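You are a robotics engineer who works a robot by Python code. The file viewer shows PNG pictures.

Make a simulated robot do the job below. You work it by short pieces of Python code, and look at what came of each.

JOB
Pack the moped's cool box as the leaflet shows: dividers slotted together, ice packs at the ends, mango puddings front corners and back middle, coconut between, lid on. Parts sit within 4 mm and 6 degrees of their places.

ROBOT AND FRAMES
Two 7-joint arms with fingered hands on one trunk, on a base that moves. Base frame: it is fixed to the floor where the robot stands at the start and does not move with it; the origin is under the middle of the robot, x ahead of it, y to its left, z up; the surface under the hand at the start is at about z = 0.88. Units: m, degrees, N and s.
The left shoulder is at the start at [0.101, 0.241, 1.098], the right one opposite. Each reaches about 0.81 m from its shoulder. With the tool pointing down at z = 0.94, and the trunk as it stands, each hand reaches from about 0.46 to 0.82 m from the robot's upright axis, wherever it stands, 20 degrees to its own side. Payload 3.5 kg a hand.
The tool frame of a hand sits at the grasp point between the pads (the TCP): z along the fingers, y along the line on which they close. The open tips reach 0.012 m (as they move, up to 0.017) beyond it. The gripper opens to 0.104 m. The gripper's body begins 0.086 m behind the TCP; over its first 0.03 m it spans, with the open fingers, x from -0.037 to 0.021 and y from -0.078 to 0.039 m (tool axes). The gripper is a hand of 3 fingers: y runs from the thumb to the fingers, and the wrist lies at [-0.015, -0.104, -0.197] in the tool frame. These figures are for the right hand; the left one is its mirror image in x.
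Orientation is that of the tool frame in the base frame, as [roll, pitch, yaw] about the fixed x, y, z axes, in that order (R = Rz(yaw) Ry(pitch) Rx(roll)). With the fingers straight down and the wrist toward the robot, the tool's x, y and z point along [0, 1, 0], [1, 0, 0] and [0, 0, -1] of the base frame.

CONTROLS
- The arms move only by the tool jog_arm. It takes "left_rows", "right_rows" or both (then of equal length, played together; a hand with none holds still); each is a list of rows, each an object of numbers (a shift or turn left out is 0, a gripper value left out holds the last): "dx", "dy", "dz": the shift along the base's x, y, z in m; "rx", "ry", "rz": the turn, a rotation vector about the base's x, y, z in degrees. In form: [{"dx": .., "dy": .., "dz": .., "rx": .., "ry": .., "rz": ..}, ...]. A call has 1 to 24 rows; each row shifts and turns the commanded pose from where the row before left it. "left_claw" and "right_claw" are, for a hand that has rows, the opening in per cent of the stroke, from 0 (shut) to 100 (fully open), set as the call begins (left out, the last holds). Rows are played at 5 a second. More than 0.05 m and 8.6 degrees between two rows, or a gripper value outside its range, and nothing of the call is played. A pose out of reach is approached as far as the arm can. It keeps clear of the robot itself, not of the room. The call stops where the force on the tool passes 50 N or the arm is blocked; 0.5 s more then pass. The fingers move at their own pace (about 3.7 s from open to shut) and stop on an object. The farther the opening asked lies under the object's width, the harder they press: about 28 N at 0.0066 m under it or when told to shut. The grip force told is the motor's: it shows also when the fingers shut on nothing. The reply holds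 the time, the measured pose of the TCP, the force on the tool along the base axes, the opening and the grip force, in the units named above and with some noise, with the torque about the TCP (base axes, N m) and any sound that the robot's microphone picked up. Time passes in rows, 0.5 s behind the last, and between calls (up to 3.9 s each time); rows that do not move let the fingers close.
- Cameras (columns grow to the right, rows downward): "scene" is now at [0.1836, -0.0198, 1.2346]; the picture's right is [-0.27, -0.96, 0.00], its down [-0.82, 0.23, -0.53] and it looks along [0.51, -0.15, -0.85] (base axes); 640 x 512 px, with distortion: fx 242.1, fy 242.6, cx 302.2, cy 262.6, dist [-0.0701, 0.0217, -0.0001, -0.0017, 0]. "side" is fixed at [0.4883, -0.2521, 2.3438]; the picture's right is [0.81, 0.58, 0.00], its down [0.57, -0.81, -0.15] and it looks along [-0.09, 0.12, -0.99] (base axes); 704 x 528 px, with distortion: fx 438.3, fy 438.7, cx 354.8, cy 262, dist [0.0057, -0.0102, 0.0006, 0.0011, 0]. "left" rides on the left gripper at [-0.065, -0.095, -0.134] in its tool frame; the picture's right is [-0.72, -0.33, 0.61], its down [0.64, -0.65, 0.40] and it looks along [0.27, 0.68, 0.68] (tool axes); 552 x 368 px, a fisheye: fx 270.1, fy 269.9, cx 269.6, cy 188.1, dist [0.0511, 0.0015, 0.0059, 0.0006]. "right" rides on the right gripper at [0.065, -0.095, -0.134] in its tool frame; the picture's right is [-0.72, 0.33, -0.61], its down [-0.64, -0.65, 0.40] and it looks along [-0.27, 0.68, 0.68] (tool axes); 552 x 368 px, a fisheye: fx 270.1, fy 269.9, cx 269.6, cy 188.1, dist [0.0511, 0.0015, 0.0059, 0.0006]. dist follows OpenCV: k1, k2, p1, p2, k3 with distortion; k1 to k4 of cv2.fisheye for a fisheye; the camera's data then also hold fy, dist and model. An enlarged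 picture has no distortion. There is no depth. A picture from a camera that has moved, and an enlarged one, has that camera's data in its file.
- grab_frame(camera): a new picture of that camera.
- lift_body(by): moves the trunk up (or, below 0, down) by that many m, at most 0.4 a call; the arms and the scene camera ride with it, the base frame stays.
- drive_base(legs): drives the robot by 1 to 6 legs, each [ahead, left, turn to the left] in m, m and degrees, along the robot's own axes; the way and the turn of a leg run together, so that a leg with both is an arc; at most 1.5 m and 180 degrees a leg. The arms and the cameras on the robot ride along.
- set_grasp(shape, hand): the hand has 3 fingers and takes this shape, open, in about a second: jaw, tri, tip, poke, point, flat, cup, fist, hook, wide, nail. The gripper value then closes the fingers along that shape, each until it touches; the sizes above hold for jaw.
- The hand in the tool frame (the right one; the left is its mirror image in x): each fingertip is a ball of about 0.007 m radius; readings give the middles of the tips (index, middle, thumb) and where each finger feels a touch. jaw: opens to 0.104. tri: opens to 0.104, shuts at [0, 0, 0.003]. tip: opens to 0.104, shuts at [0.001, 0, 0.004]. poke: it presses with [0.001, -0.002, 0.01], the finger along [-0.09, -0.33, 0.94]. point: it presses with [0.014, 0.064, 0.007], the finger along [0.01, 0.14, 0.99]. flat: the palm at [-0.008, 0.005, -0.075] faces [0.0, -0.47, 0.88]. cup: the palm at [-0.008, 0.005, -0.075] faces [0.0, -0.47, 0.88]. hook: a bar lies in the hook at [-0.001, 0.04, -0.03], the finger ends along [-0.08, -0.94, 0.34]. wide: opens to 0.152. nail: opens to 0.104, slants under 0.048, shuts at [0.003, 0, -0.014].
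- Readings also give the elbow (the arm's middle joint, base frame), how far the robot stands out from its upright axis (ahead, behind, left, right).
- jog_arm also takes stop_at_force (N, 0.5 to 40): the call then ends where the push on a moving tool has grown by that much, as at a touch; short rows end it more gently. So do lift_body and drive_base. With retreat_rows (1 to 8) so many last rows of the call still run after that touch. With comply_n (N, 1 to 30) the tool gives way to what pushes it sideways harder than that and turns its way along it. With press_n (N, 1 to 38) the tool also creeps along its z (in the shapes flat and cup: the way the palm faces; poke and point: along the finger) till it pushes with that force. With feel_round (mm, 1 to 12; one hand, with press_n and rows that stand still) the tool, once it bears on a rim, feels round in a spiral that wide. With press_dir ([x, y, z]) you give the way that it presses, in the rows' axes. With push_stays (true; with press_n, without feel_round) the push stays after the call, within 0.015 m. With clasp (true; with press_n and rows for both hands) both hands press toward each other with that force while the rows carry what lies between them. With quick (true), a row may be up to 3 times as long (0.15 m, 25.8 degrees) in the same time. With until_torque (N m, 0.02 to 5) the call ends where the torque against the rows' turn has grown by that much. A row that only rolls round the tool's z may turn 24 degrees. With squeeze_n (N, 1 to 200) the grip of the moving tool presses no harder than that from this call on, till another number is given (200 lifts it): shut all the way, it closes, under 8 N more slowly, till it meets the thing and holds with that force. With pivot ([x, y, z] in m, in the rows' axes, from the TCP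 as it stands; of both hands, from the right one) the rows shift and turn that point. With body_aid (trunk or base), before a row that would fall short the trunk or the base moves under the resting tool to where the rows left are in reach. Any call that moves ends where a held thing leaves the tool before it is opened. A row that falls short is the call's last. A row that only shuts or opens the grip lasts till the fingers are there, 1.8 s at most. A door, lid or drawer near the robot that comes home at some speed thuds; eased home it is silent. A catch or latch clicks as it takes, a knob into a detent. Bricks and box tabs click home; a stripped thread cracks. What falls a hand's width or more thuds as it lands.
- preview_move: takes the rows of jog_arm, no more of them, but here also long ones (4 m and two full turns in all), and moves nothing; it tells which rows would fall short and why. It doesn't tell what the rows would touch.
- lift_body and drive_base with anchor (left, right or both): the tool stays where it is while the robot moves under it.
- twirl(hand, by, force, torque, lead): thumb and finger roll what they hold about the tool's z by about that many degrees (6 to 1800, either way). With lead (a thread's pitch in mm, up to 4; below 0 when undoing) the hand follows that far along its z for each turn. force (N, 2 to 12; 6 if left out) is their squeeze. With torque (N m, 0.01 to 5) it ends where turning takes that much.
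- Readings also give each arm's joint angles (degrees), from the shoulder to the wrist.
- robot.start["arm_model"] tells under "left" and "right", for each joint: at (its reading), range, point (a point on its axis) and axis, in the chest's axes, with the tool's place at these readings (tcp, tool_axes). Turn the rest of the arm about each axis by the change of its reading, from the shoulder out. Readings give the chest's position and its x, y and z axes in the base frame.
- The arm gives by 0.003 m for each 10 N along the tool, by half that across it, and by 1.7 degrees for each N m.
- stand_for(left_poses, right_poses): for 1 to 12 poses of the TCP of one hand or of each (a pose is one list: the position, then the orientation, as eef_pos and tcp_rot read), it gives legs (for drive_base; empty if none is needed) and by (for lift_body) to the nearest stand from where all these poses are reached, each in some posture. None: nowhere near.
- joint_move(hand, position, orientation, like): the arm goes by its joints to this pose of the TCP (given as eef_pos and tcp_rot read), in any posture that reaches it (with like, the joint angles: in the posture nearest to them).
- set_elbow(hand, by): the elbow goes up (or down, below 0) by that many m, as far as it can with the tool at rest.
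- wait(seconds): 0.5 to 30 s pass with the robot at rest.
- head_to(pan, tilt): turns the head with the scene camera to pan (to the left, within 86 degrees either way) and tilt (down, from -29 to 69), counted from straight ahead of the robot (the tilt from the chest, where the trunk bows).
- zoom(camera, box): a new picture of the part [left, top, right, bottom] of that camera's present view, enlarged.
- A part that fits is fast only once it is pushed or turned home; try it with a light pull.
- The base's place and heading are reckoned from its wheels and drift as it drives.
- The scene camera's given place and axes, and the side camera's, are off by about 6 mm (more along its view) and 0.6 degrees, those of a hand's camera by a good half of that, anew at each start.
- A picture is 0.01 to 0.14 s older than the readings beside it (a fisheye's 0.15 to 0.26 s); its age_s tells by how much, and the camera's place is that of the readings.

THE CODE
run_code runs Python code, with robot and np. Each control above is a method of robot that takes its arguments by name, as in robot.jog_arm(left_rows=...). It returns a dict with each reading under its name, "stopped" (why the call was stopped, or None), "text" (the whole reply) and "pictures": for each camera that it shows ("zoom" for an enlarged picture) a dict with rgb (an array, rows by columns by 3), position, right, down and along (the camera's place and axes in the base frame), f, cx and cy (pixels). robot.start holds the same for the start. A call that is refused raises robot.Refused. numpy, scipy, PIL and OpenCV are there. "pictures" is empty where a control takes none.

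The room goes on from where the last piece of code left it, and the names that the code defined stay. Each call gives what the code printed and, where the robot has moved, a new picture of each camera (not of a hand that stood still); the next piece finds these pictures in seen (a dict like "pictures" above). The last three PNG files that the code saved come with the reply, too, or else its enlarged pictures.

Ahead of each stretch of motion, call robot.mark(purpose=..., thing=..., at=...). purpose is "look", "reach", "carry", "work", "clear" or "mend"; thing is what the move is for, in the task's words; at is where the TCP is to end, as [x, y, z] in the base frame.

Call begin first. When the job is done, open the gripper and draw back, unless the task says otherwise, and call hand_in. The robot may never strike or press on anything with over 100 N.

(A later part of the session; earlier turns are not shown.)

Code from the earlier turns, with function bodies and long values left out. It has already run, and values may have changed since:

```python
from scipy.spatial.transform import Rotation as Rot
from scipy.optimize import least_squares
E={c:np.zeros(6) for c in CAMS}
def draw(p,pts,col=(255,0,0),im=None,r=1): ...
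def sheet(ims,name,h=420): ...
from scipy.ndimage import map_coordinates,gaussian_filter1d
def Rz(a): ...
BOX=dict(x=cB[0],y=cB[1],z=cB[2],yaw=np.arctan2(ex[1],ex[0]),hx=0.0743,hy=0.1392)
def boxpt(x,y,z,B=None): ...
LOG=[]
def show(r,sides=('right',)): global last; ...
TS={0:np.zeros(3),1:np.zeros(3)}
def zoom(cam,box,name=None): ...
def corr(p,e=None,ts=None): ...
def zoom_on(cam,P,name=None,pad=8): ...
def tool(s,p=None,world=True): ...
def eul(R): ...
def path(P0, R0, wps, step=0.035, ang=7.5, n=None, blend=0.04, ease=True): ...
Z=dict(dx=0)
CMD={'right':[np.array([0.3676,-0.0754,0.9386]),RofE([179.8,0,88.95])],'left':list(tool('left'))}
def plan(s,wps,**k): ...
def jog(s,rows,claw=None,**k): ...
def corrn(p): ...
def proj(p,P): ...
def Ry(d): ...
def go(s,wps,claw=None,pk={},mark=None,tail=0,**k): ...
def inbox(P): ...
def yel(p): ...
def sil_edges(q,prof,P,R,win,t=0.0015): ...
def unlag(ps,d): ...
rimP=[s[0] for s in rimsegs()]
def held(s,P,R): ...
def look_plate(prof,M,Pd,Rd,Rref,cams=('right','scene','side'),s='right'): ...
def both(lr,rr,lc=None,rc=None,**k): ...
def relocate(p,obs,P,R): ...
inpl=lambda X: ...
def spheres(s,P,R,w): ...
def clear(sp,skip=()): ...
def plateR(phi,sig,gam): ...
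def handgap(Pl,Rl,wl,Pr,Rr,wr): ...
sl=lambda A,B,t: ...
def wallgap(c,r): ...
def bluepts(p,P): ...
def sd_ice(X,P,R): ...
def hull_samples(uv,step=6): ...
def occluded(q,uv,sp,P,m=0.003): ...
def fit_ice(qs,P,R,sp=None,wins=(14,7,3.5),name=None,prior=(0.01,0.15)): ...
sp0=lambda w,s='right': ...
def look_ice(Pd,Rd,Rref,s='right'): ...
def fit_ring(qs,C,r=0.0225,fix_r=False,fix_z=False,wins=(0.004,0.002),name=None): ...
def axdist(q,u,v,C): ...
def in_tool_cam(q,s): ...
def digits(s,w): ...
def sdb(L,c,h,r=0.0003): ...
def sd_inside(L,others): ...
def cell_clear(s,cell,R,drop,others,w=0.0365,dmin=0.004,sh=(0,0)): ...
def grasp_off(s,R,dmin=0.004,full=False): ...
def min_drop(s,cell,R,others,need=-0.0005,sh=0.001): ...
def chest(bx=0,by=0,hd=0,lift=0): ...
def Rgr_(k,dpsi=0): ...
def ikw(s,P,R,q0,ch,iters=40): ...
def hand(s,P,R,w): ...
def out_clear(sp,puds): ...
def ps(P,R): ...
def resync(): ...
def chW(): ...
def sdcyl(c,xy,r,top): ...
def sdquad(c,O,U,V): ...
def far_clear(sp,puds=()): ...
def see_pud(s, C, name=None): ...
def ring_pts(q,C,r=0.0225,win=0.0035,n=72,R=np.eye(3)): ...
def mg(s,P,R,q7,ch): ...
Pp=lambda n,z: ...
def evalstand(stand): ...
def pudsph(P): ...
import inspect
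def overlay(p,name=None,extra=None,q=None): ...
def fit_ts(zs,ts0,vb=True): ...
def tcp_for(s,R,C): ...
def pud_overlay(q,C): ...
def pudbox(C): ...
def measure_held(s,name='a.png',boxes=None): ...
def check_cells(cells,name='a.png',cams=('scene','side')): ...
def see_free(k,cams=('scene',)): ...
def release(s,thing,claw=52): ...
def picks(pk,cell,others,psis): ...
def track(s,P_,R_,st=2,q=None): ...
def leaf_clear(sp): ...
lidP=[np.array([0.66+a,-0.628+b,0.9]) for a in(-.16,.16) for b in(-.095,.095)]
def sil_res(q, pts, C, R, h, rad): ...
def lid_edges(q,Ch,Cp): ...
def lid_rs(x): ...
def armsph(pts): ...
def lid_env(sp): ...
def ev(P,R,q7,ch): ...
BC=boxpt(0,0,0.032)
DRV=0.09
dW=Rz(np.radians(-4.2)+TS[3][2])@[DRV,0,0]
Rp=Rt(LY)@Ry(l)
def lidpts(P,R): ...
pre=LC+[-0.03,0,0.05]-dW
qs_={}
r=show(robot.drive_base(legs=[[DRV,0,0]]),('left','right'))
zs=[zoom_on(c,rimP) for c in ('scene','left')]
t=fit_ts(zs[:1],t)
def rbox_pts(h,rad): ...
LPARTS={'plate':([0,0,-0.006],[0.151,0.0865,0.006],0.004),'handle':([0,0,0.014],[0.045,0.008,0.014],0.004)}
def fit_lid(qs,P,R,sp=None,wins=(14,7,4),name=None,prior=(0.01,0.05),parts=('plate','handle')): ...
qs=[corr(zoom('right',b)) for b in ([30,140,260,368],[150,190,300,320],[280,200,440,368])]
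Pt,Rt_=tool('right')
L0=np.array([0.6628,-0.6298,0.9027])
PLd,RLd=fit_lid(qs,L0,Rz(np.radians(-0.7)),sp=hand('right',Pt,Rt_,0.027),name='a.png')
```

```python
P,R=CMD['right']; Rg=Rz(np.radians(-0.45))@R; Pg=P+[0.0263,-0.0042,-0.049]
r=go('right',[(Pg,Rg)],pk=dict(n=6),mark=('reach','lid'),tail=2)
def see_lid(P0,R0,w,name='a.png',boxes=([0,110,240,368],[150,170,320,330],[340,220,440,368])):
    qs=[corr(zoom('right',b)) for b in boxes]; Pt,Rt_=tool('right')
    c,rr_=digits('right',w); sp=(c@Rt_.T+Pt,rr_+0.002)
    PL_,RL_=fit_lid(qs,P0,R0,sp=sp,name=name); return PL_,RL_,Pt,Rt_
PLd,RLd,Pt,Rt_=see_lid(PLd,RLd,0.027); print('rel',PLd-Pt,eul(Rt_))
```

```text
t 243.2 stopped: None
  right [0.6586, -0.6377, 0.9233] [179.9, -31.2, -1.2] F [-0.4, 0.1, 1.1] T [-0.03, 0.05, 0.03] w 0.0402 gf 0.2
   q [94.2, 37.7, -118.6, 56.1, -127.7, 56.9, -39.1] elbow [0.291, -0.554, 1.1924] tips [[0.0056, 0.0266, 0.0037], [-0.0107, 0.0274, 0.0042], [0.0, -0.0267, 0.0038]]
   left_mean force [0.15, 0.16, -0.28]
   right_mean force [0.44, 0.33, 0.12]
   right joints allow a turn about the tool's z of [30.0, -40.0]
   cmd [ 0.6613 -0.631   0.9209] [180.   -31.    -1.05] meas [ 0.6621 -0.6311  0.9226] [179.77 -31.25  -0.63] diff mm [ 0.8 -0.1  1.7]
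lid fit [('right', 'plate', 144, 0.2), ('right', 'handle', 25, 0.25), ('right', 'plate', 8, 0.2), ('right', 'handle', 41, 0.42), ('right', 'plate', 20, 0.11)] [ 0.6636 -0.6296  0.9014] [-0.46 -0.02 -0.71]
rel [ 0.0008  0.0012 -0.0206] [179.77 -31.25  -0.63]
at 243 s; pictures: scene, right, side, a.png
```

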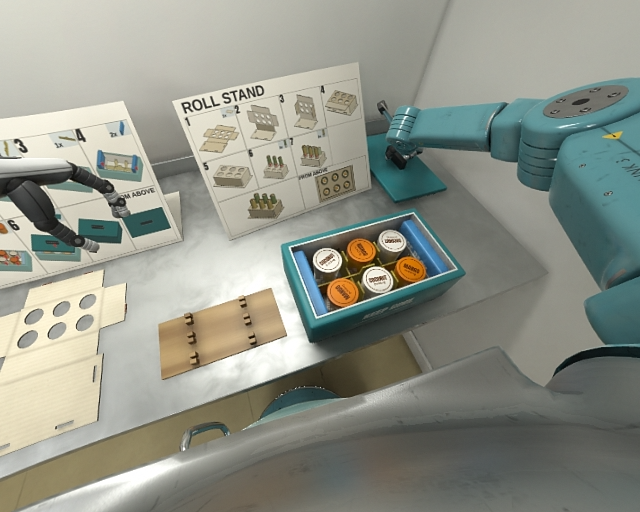

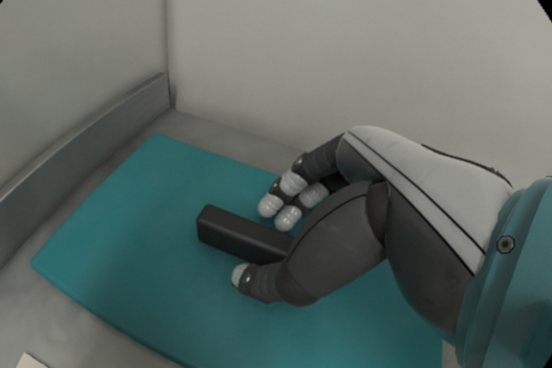

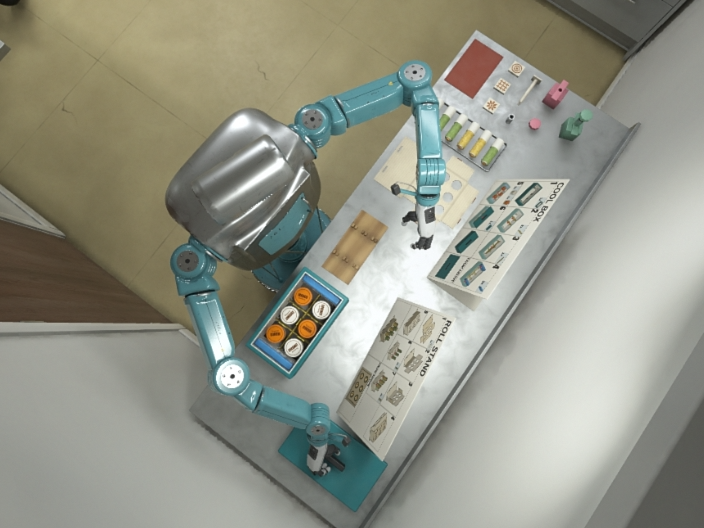

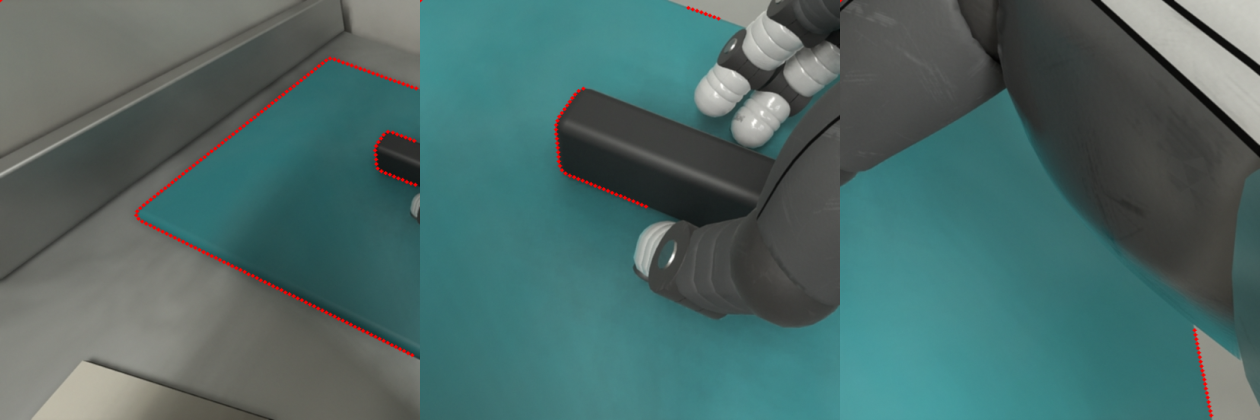

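```python
print([ (l['time_s'],l.get('right_finger_force'),l.get('right_grip_width'),l.get('left_finger_force'),l.get('left_grip_width')) for l in LOG if max(l.get('right_finger_force',0),l.get('left_finger_force',0))>12][-12:])
r=jog('right',[dict(dx=-0.0005,dz=-0.0013)]+[Z]*6,0,squeeze_n=22)
PLd,RLd,Pt,Rt_=see_lid(PLd,RLd,0.014); print('rel',PLd-Pt,eul(Rt_))
```

```text
[(10.6, 19.3, 0.001, 0.0, 0.1038), (94.9, 12.1, 0.0195, 0.0, 0.0795), (99.4, 12.5, 0.0195, 0.0, 0.0795), (102.8, 12.3, 0.0195, 0.0, 0.0795), (112.7, 12.4, 0.0185, 0.0, 0.0795), (118.0, 12.4, 0.0183, 0.1, 0.0795)]
t 245.1 stopped: None
  right [0.6573, -0.6368, 0.9207] [179.8, -31.4, -1.0] F [-0.4, -0.3, 0.8] T [-0.04, -0.04, 0.02] w 0.0129 gf 22.4
   q [94.1, 37.7, -118.6, 56.0, -127.8, 56.8, -39.0] elbow [0.291, -0.554, 1.1924] tips [[0.0059, 0.0123, 0.0036], [-0.0116, 0.0119, 0.0045], [-0.0006, -0.0151, 0.0036]]
   left_mean force [-0.16, 0.03, 0.0]
   right_mean force [-0.05, 0.0, 0.36]
   right_touch [[0.006, 0.0083, 0.003], [-0.0116, 0.0076, 0.0038], [-0.0002, -0.0097, 0.003]]
   right joints allow a turn about the tool's z of [30.0, -40.0]
   cmd [ 0.6608 -0.631   0.9196] [180.   -31.    -1.05] meas [ 0.6611 -0.6309  0.9207] [179.71 -31.27  -0.62] diff mm [0.3 0.2 1.1]
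lid fit [('right', 'plate', 146, 0.16), ('right', 'handle', 25, 0.29), ('right', 'plate', 10, 0.22), ('right', 'handle', 39, 0.42), ('right', 'plate', 20, 0.11)] [ 0.6632 -0.6293  0.9017] [-0.47 -0.   -0.74]
rel [ 0.0012  0.0018 -0.019 ] [179.71 -31.27  -0.62]
at 245 s; pictures: scene, right, side, a.png
```

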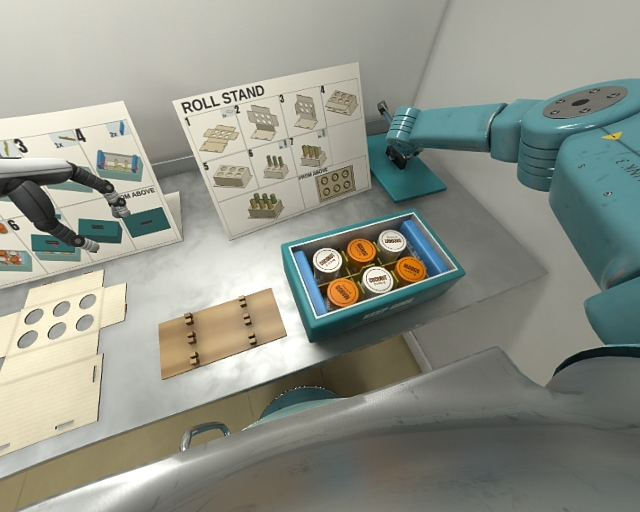

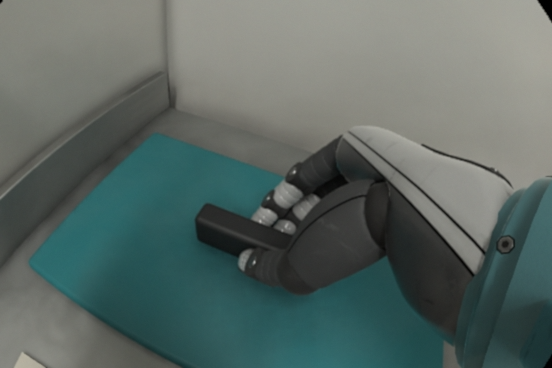

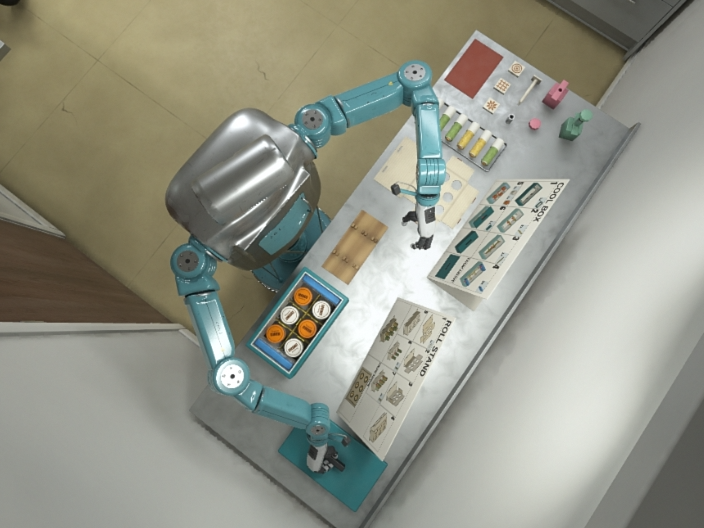

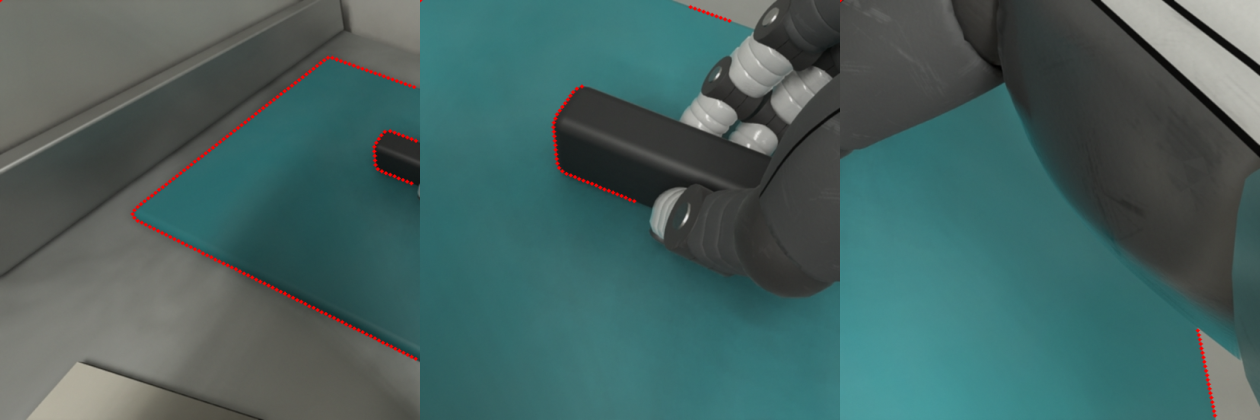

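```python
LH0=(Rt_.T@(PLd-Pt),Rt_.T@RLd); P,R=CMD['right']; Rgl=R.copy(); Pgl=P.copy()
robot.mark(purpose='carry',thing='lid',at=[float(v) for v in BC])
r=jog('right',[dict(dz=0.003),dict(dz=0.007),dict(dx=-0.002,dz=0.01),dict(dx=-0.002,dz=0.005),Z,Z])
Pt,Rt_=tool('right'); PLd,RLd,Pt,Rt_=see_lid(Pt+Rt_@LH0[0],Rt_@LH0[1],0.014); LH=(Rt_.T@(PLd-Pt),Rt_.T@RLd); print('slip mm',(LH[0]-LH0[0])*1000,'deg',np.degrees(Rot.from_matrix(LH0[1].T@LH[1]).as_rotvec()))
zoom_on('left',lidP,'b.png')
```

```text
t 246.4 stopped: None
  right [0.6529, -0.6364, 0.9453] [179.8, -31.2, -1.1] F [-1.2, -0.1, -3.6] T [0.0, 0.01, 0.02] w 0.0117 gf 22.3
   q [97.7, 40.4, -118.4, 61.3, -127.9, 59.9, -39.5] elbow [0.2789, -0.5634, 1.213] tips [[0.0059, 0.0123, 0.0036], [-0.0102, 0.0121, 0.0032], [-0.0006, -0.0151, 0.0036]]
   left_mean force [0.04, -0.23, 0.09]
   right_mean force [-0.11, 0.32, -3.02]
   right_touch [[0.0063, 0.0084, 0.0031], [-0.0097, 0.0081, 0.004], [-0.0002, -0.0096, 0.0031]]
   right joints allow a turn about the tool's z of [30.0, -40.0]
   cmd [ 0.6568 -0.631   0.9446] [180.   -31.    -1.05] meas [ 0.6564 -0.6302  0.9447] [179.67 -31.31  -0.61] diff mm [-0.4  0.8  0. ]
lid fit [('right', 'plate', 147, 0.2), ('right', 'handle', 25, 0.21), ('right', 'plate', 10, 0.19), ('right', 'handle', 39, 0.39), ('right', 'plate', 21, 0.06)] [ 0.6586 -0.6285  0.9249] [-0.64 -0.64 -0.29]
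slip mm [0.2729 0.0303 0.2838] deg [-0.1353 -0.5987  0.4527]
at 246 s; pictures: scene, right, side, a.png, b.png
```

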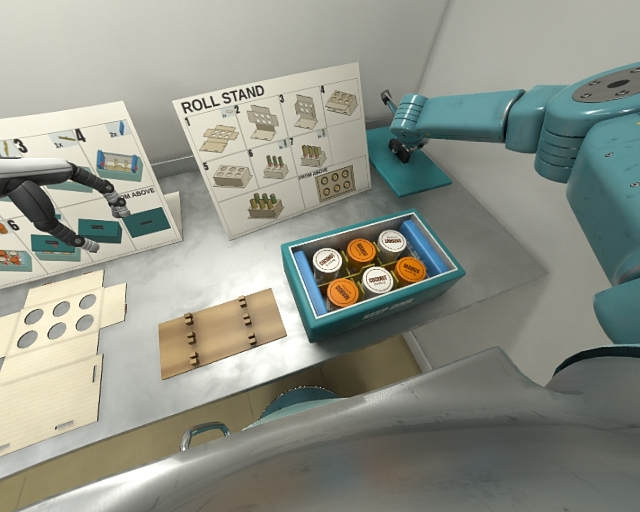

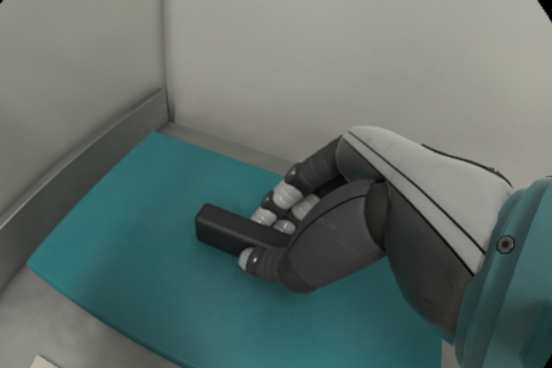

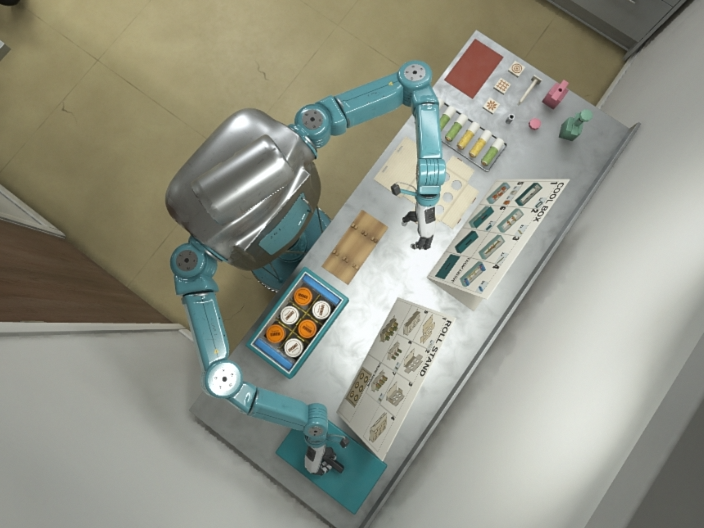

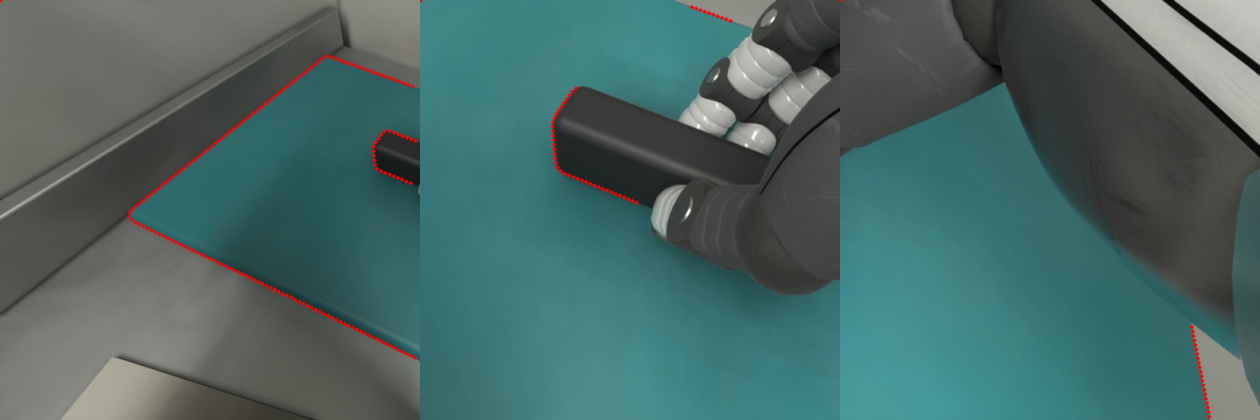

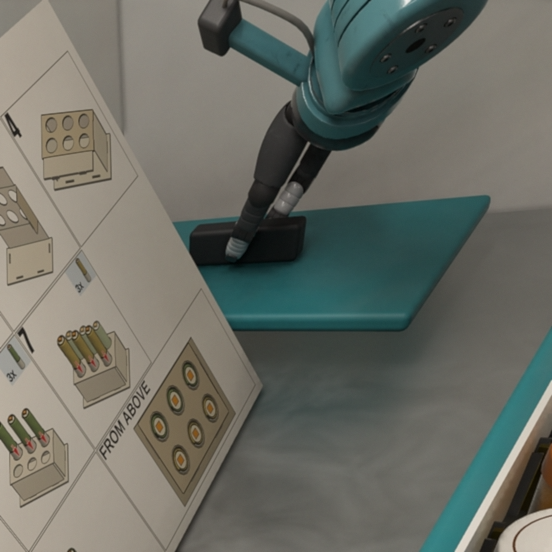

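```python
P,R=CMD['right']; Rlev=Ry(0.6)@R; RB=Rz(np.radians(-90.35))@Rlev
Ph=boxpt(0,0,0.033)-RB@LH[0]+[-0.0012,-0.0008,0]; print(Ph)
wps=[(np.array([0.60,-0.628,1.045]),Rlev),(np.array([0.50,-0.60,1.057]),sl(Rlev,RB,0.1)),(np.array([0.40,-0.46,1.057]),sl(Rlev,RB,0.7)),(Ph+[0,0,0.017],RB),(Ph,RB)]
P_,R_=path(P,R,wps,n=24,blend=0.05); print([lid_env(lidpts(P_[i],R_[i].as_matrix())) for i in range(25)])
r=go('right',wps,pk=dict(n=24,blend=0.05),mark=('carry','lid'))
```

```text
[ 0.3291 -0.3499  1.0349]
[(27, 'leaf'), (29, 'leaf'), (30, 'leaf'), (31, 'leaf'), (33, 'leaf'), (33, 'leaf'), (31, 'leaf'), (30, 'leaf'), (31, 'leaf'), (35, 'leaf'), (35, 'box'), (35, 'box'), (35, 'box'), (35, 'box'), (35, 'box'), (34, 'box'), (34, 'box'), (34, 'box'), (33, 'box'), (32, 'box'), (31, 'box'), (30, 'box'), (28, 'box'), (20, 'box'), (10, 'box')]
t 251.7 stopped: None
  right [0.3285, -0.3528, 1.0364] [179.6, -30.9, -91.4] F [-0.2, -0.2, -3.0] T [0.04, 0.0, -0.01] w 0.011 gf 22.0
   q [120.6, 18.5, -124.4, 102.8, -45.3, 100.8, 75.8] elbow [0.3193, -0.4596, 1.3249] tips [[0.0074, 0.0105, 0.0029], [-0.0117, 0.0107, 0.003], [0.0004, -0.016, 0.0029]]
   right_touch [[0.0065, 0.0071, 0.0053], [-0.0117, 0.0074, 0.0032], [0.0012, -0.0108, 0.0022]]
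   right joints allow a turn about the tool's z of [100.0, -150.0]
   cmd [ 0.3291 -0.3499  1.0349] [179.99 -30.4  -91.39] meas [ 0.3295 -0.3488  1.0364] [179.71 -30.81 -91.02] diff mm [0.3 1.1 1.5]
at 252 s; pictures: scene, right, side
```

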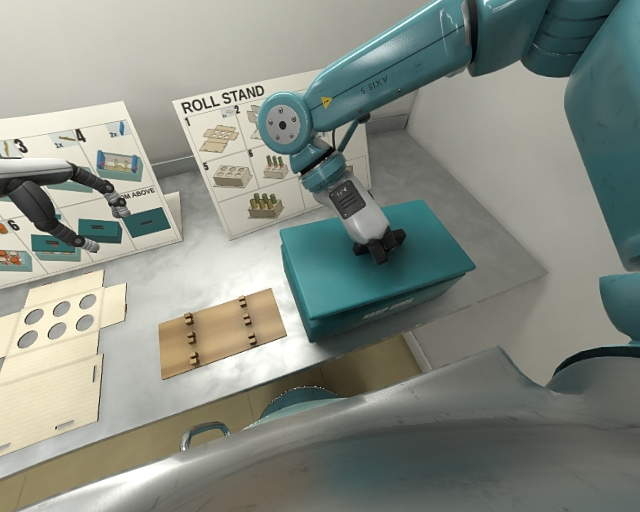

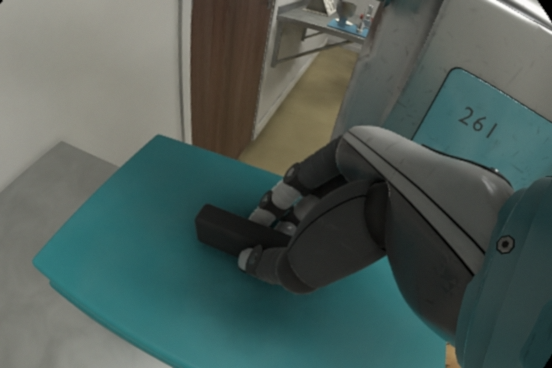

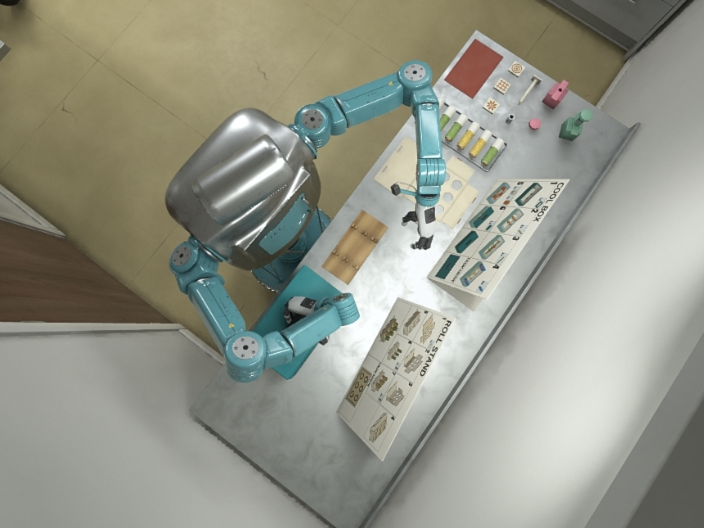

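```python
Pt,Rt_=tool('right'); PLd,RLd,Pt,Rt_=see_lid(Pt+Rt_@LH[0],Rt_@LH[1],0.014,name='c.png'); LH2=(Rt_.T@(PLd-Pt),Rt_.T@RLd); print('slip mm',(LH2[0]-LH0[0])*1000,'deg',np.degrees(Rot.from_matrix(LH0[1].T@LH2[1]).as_rotvec()),'in box',inbox(PLd))
topP=[boxpt(a,b,c) for a in(-.09,.09) for b in(-.155,.155) for c in (-0.02,0.04)]
nzs=np.array([0,0,0,0,0.0001,0.0004])
qs=[corr(zoom_on('side',topP),E['side']+nzs),corr(zoom_on('scene',topP))]
PL2,RL2=fit_lid(qs,PLd,RLd,name='a.png',parts=('plate',),wins=(8,5,3)); print('in box',inbox(PL2))
ql=zoom_on('left',topP,'b.png')
```

```text
lid fit [('right', 'plate', 134, 0.16), ('right', 'handle', 24, 0.41), ('right', 'plate', 9, 0.7), ('right', 'handle', 58, 0.98)] [ 0.3339 -0.3477  1.0218] [  0.27   2.75 -91.44]
slip mm [ 0.6066 -2.3692 -4.9007] deg [ 0.7492  2.2969 -0.2925] in box [0.0017 0.0027 0.0391]
lid fit [('side', 'plate', 100, 0.17), ('scene', 'plate', 115, 0.25)] [ 0.3315 -0.3495  1.0183] [ -0.52   2.09 -91.82]
in box [-0.0007  0.0009  0.0356]
at 252 s; pictures: c.png, a.png, b.png
```

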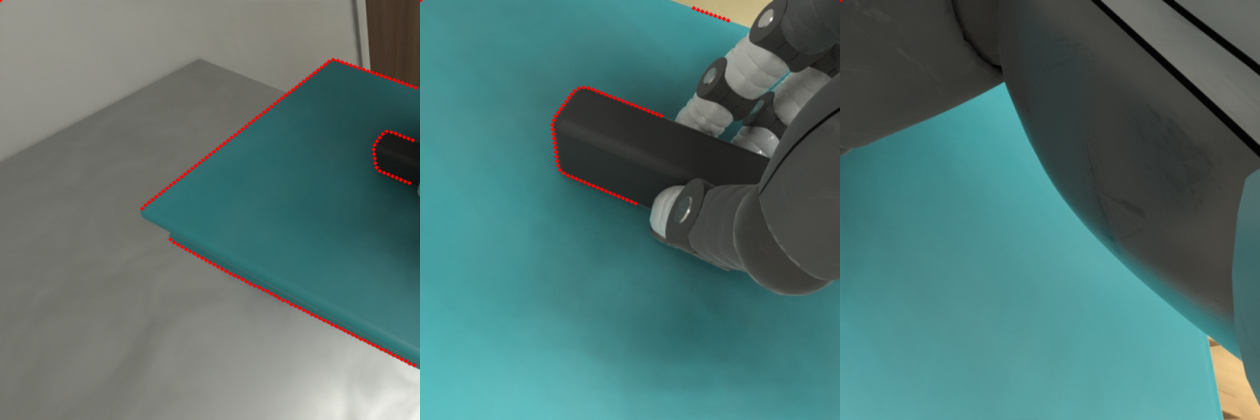

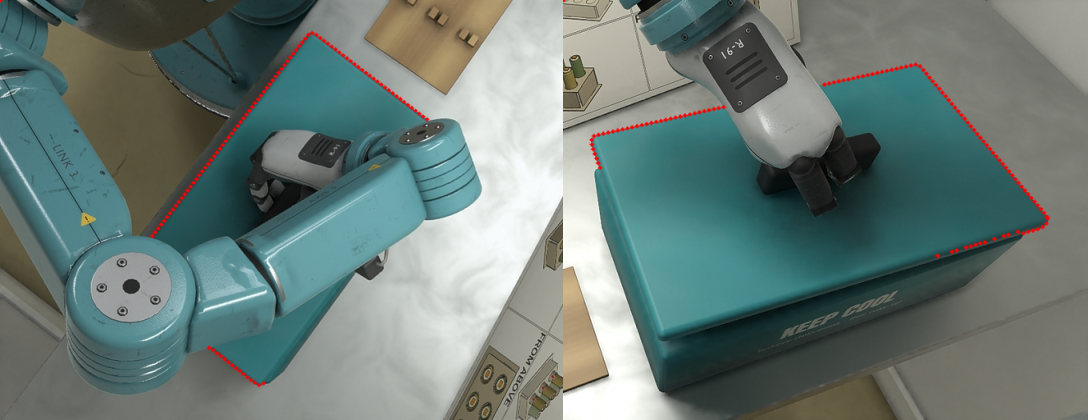

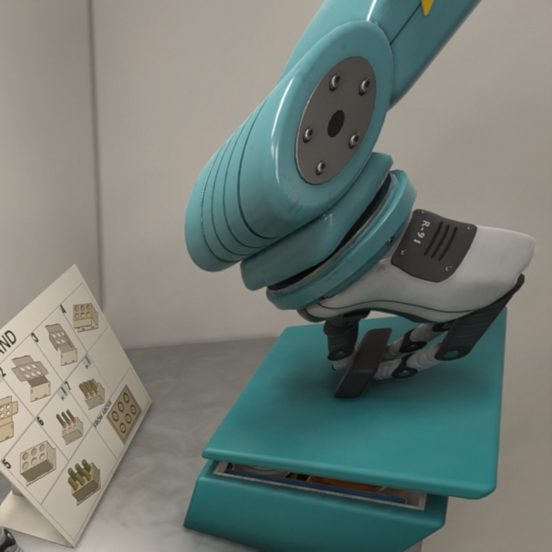

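```python
def fit_lid2(qs,P,R,wins=(8,5,3),name=None,skip=None):
    global occluded
    old=occluded
    def occ(q,p,sp,C): return skip(q,p) if skip else np.zeros(len(p),bool)
    occluded=occ
    try: return fit_lid(qs,P,R,sp=1,wins=wins,name=name)
    finally: occluded=old
qh=[corr(zoom('right',b)) for b in ([0,110,240,368],[150,170,320,330],[340,220,460,368])]
def skip(q,p):
    if q is qh[0]: return (p[:,1]>300)|(p[:,0]>520)
    if q is qh[1]: return (p[:,0]>290)&(p[:,1]>60)
    return np.zeros(len(p),bool)
PL3,RL3=fit_lid2(qh,Pt+Rt_@LH[0],RL2,wins=(14,7,4),name='a.png',skip=skip); LH2=(Rt_.T@(PL3-Pt),Rt_.T@RL3); print('slip mm',(LH2[0]-LH0[0])*1000,'deg',np.degrees(Rot.from_matrix(LH0[1].T@LH2[1]).as_rotvec()),'in box',inbox(PL3))
qs=[corr(zoom_on('side',topP),E['side']+nzs),corr(zoom_on('scene',topP)),corr(zoom_on('left',topP))]
def skip2(q,p): return (p[:,1]>290)&(p[:,0]<545) if q['cam']=='scene' else np.zeros(len(p),bool)
PL2,RL2=fit_lid2(qs[:2],PL2,RL2,wins=(5,3),skip=skip2); print('in box',inbox(PL2))
PL4,RL4=fit_lid2(qs,PL2,RL2,wins=(8,5,3),name='b.png',skip=skip2); print('in box',inbox(PL4),[q.get('age_s') for q in qs])
```

```text
lid fit [('right', 'plate', 75, 0.25), ('right', 'handle', 16, 0.09), ('right', 'plate', 14, 0.43), ('right', 'handle', 39, 0.22), ('right', 'plate', 21, 0.18)] [ 0.3322 -0.3495  1.0173] [ -0.95   1.76 -92.35]
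slip mm [-0.1627 -0.7573 -0.0708] deg [-0.454   1.324  -1.1972] in box [0.     0.0009 0.0345]
lid fit [('side', 'plate', 100, 0.2), ('side', 'handle', 6, 0.91), ('scene', 'plate', 104, 0.11), ('scene', 'handle', 24, 0.66)] [ 0.3313 -0.3495  1.0183] [ -0.4    2.08 -91.85]
in box [-0.0009  0.0009  0.0355]
lid fit [('side', 'plate', 99, 0.21), ('side', 'handle', 5, 0.81), ('scene', 'plate', 103, 0.21), ('scene', 'handle', 22, 1.05), ('left', 'plate', 84, 0.89), ('left', 'handle', 13, 0.44)] [ 0.3312 -0.3494  1.018 ] [ -0.17   1.94 -91.89]
in box [-0.001   0.0009  0.0352] [0.09, 0.046, 0.204]
at 252 s; pictures: a.png, b.png
```

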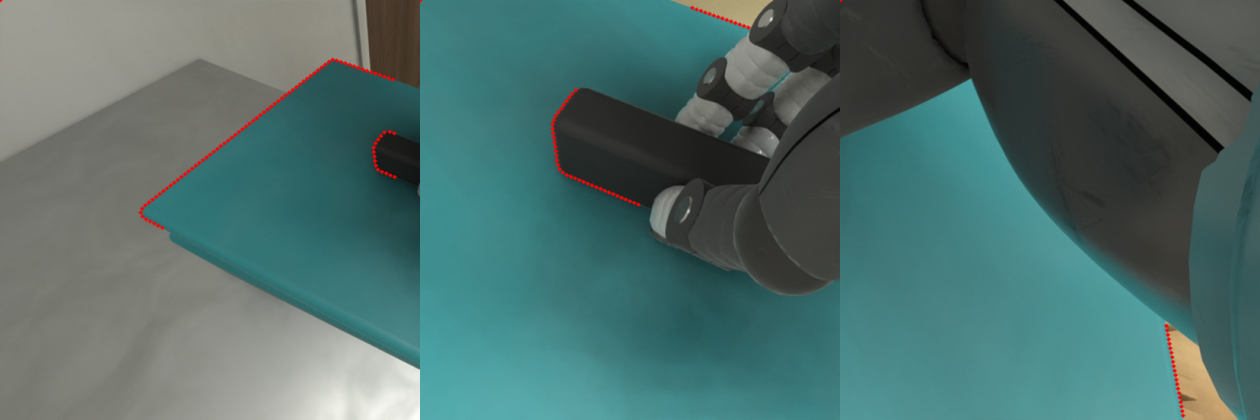

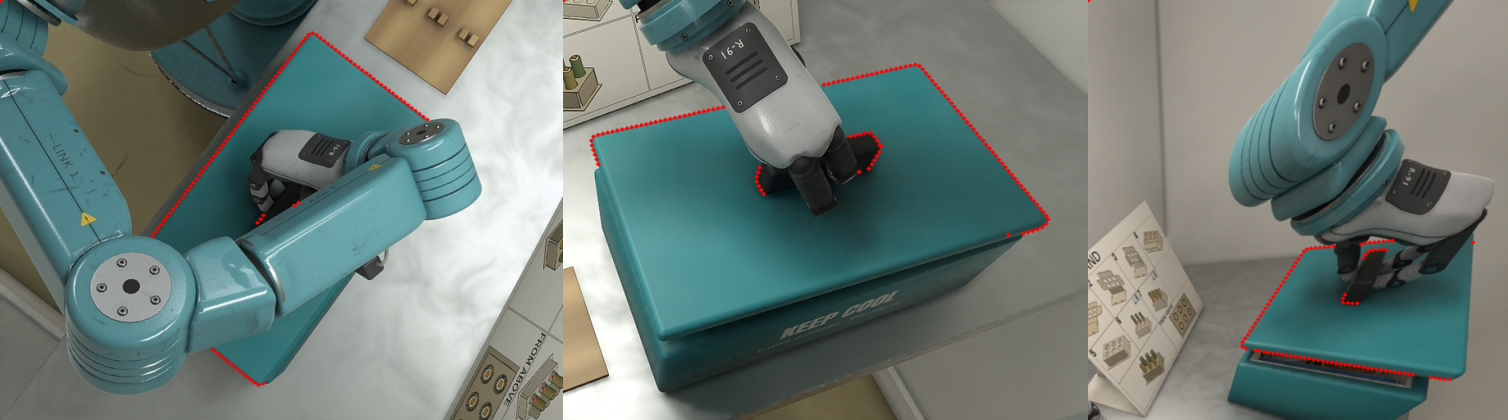

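```python
RLT=Rz(BOX['yaw']-np.pi/2)
def lid_to(PLn,RLn,z):
    P,R=CMD['right']; dR=RLT@RLn.T; Pt=tool('right')[0]; Pn=boxpt(0,0,z)+dR@(Pt-PLn); return P+(Pn-Pt),dR@R
Pn,Rn=lid_to((PL2+PL4)/2,sl(RL2,RL4,0.5),0.0245); print(Pn-CMD['right'][0])
r=go('right',[(Pn,Rn)],pk=dict(n=4),mark=('carry','lid'),tail=2,stop_at_force=4)
def lid_now(P0,R0,name='b.png'):
    qs=[corr(zoom_on('side',topP),E['side']+nzs),corr(zoom_on('scene',topP))]
    def sk(q,p):
        if q['cam']!='scene': return np.zeros(len(p),bool)
        a,b=proj(q,[P0+R0@[-.151,.0865,-0.004],P0+R0@[.151,-.0865,-0.004]]); return p[:,1]>a[1]+(p[:,0]-a[0])*(b[1]-a[1])/(b[0]-a[0])+6
    Pl,Rl=fit_lid2(qs,P0,R0,wins=(8,5,3),name=name,skip=sk); print('in box',inbox(Pl),'deg',np.degrees(Rot.from_matrix(Rl@RLT.T).as_rotvec())); return Pl,Rl
PL2,RL2=lid_now(boxpt(0,0,0.0245),RLT)
ql=zoom_on('left',[boxpt(a,0.151,c) for a in(-.09,.09) for c in (-0.02,0.04)],'a.png')
```

```text
[ 0.0008 -0.0003 -0.0109]
t 253.2 stopped: None
  right [0.3277, -0.3543, 1.025] [-179.9, -32.6, -90.3] F [-0.2, 0.5, -3.5] T [-0.01, -0.02, 0.03] w 0.011 gf 22.3
   q [119.3, 17.0, -125.4, 102.6, -47.1, 100.3, 76.3] elbow [0.3237, -0.4551, 1.3166] tips [[0.0074, 0.0105, 0.0029], [-0.0117, 0.0107, 0.003], [0.0004, -0.016, 0.0029]]
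   left_mean force [0.15, 0.02, 0.2]
   right_mean force [0.14, 0.09, -3.23]
   right_touch [[0.0066, 0.0072, 0.0042], [-0.0122, 0.0065, 0.0028], [0.0015, -0.0108, 0.0034]]
   right joints allow a turn about the tool's z of [100.0, -150.0]
   cmd [ 0.33   -0.3502  1.024 ] [-179.69  -32.41  -90.33] meas [ 0.3305 -0.3511  1.0248] [-179.8   -32.61  -89.99] diff mm [ 0.5 -0.9  0.8]
lid fit [('side', 'plate', 97, 0.14), ('side', 'handle', 7, 1.25), ('scene', 'plate', 93, 0.07), ('scene', 'handle', 17, 1.01)] [ 0.3321 -0.3514  1.0073] [ -0.01   0.37 -90.94]
in box [-0.     -0.001   0.0245] deg [ 0.3711  0.0093 -0.3036]
at 253 s; pictures: scene, right, side, b.png, a.png
```

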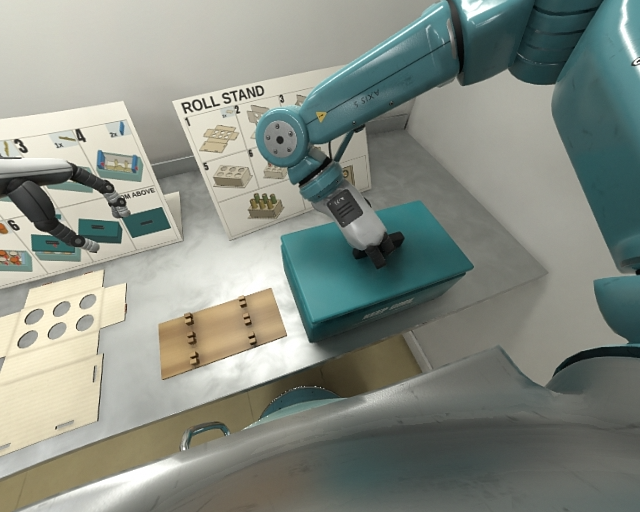

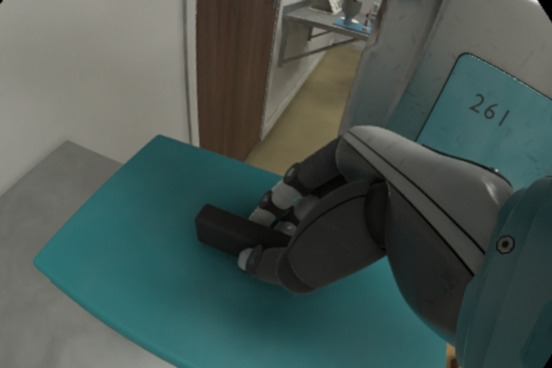

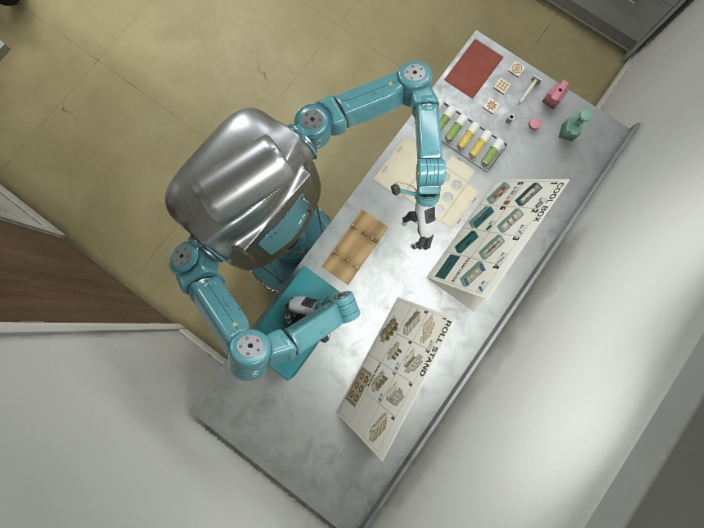

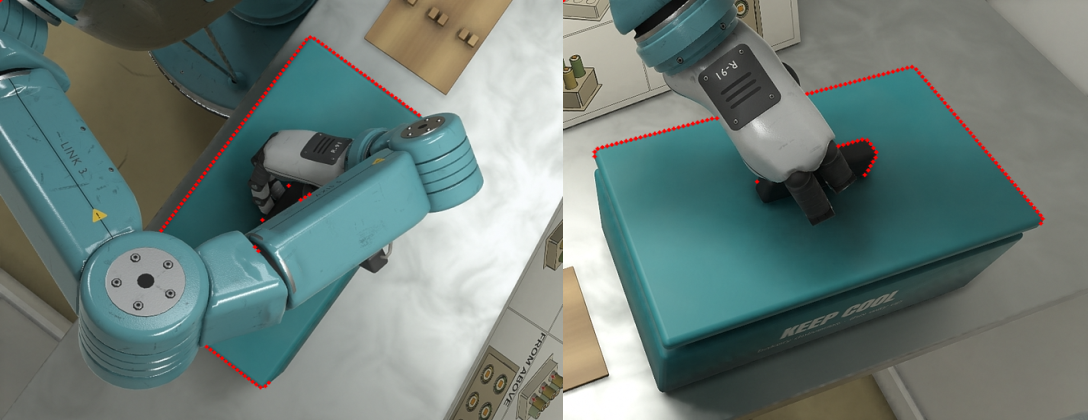

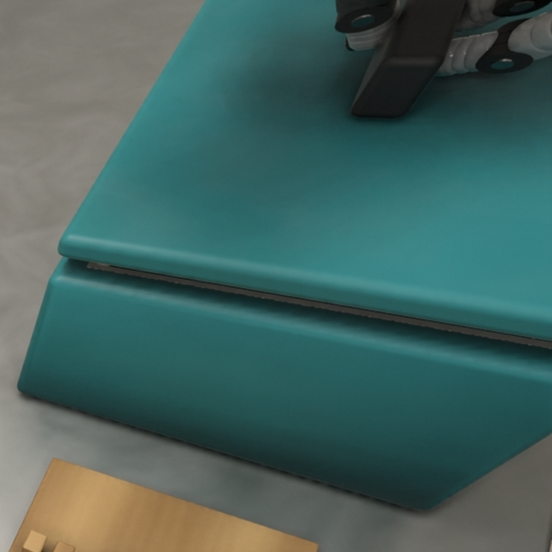

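```python
Pn,Rn=lid_to(PL2,RL2,0.023); rows=plan('right',[(Pn,Rn)],n=1)+[dict(dz=-0.002)]*4+[dict(dz=-0.001)]*6
robot.mark(purpose='carry',thing='lid',at=[float(v) for v in Pn-[0,0,0.011]])
r=jog('right',rows,stop_at_force=6); print(r['text'][-600:])
PL2,RL2=lid_now(boxpt(0,0,0.0245+CMD['right'][0][2]-1.0245),RLT)
ql=zoom_on('left',[boxpt(a,0.151,c) for a in(-.09,.09) for c in (-0.02,0.04)],'a.png')
```

```text
t 255.8 stopped: stopped in row 10 (right hand): the force on the tool changed by as much as was asked; the commanded pose now lies on the row's line, as far along as the tool got
  right [0.328, -0.3518, 1.0152] [179.9, -33.1, -89.8] F [-1.1, -0.2, -1.3] T [0.01, 0.01, 0.03] w 0.0111 gf 21.8
   q [117.9, 16.1, -125.9, 102.2, -48.1, 99.6, 76.4] elbow [0.325, -0.4483, 1.313] tips [[0.0074, 0.0105, 0.0029], [-0.0117, 0.0107, 0.003], [0.0004, -0.016, 0.0029]]
   right_touch [[0.0069, 0.0073, 0.0044], [-0.0115, 0.0067, 0.0032], [0.001, -0.0115, 0.0026]]
   right joints allow a turn about the tool's z of [100.0, -150.0]
   stopped in row 10 (right hand) the force on the tool changed by as much as was asked; the commanded pose now lies on the row's line, as far along as the tool got
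   cmd [ 0.33   -0.3491  1.0084] [-179.68  -32.78  -90.04] meas [ 0.3297 -0.3492  1.0149] [179.85 -33.12 -89.26] diff mm [-0.3 -0.1  6.5]
   (cmd reset)
.9, 16.1, -125.9, 102.2, -48.1, 99.6, 76.4]
right_elbow: [0.325, -0.4483, 1.313]
right joints allow a turn about the tool's z of: [100.0, -150.0]
trunk travel left (down, up): [-0.316, 0.438]
robot x, y, heading: [0.0031, -0.1263, -4.4]
stands out: [0.517, 0.24, 0.58, 0.369]
chest position: [0.0472, -0.1265, 1.2215]
chest axes: [[0.9908, -0.072, -0.1149], [0.0725, 0.9974, 0.0], [0.1146, -0.0083, 0.9934]]
head pan, tilt: [-16.0, 58.0]
stopped in row 10 (right hand): the force on the tool changed by as much as was asked; the commanded pose now lies on the row's line, as far along as the tool got
lid fit [('side', 'plate', 98, 0.17), ('side', 'handle', 7, 1.04), ('scene', 'plate', 91, 0.12), ('scene', 'handle', 15, 0.96)] [ 0.3317 -0.3506  0.997 ] [  0.18   0.09 -90.68]
in box [-0.0004 -0.0003  0.0143] deg [ 0.0837 -0.1798 -0.0402]
at 256 s; pictures: scene, right, side, b.png, a.png
```

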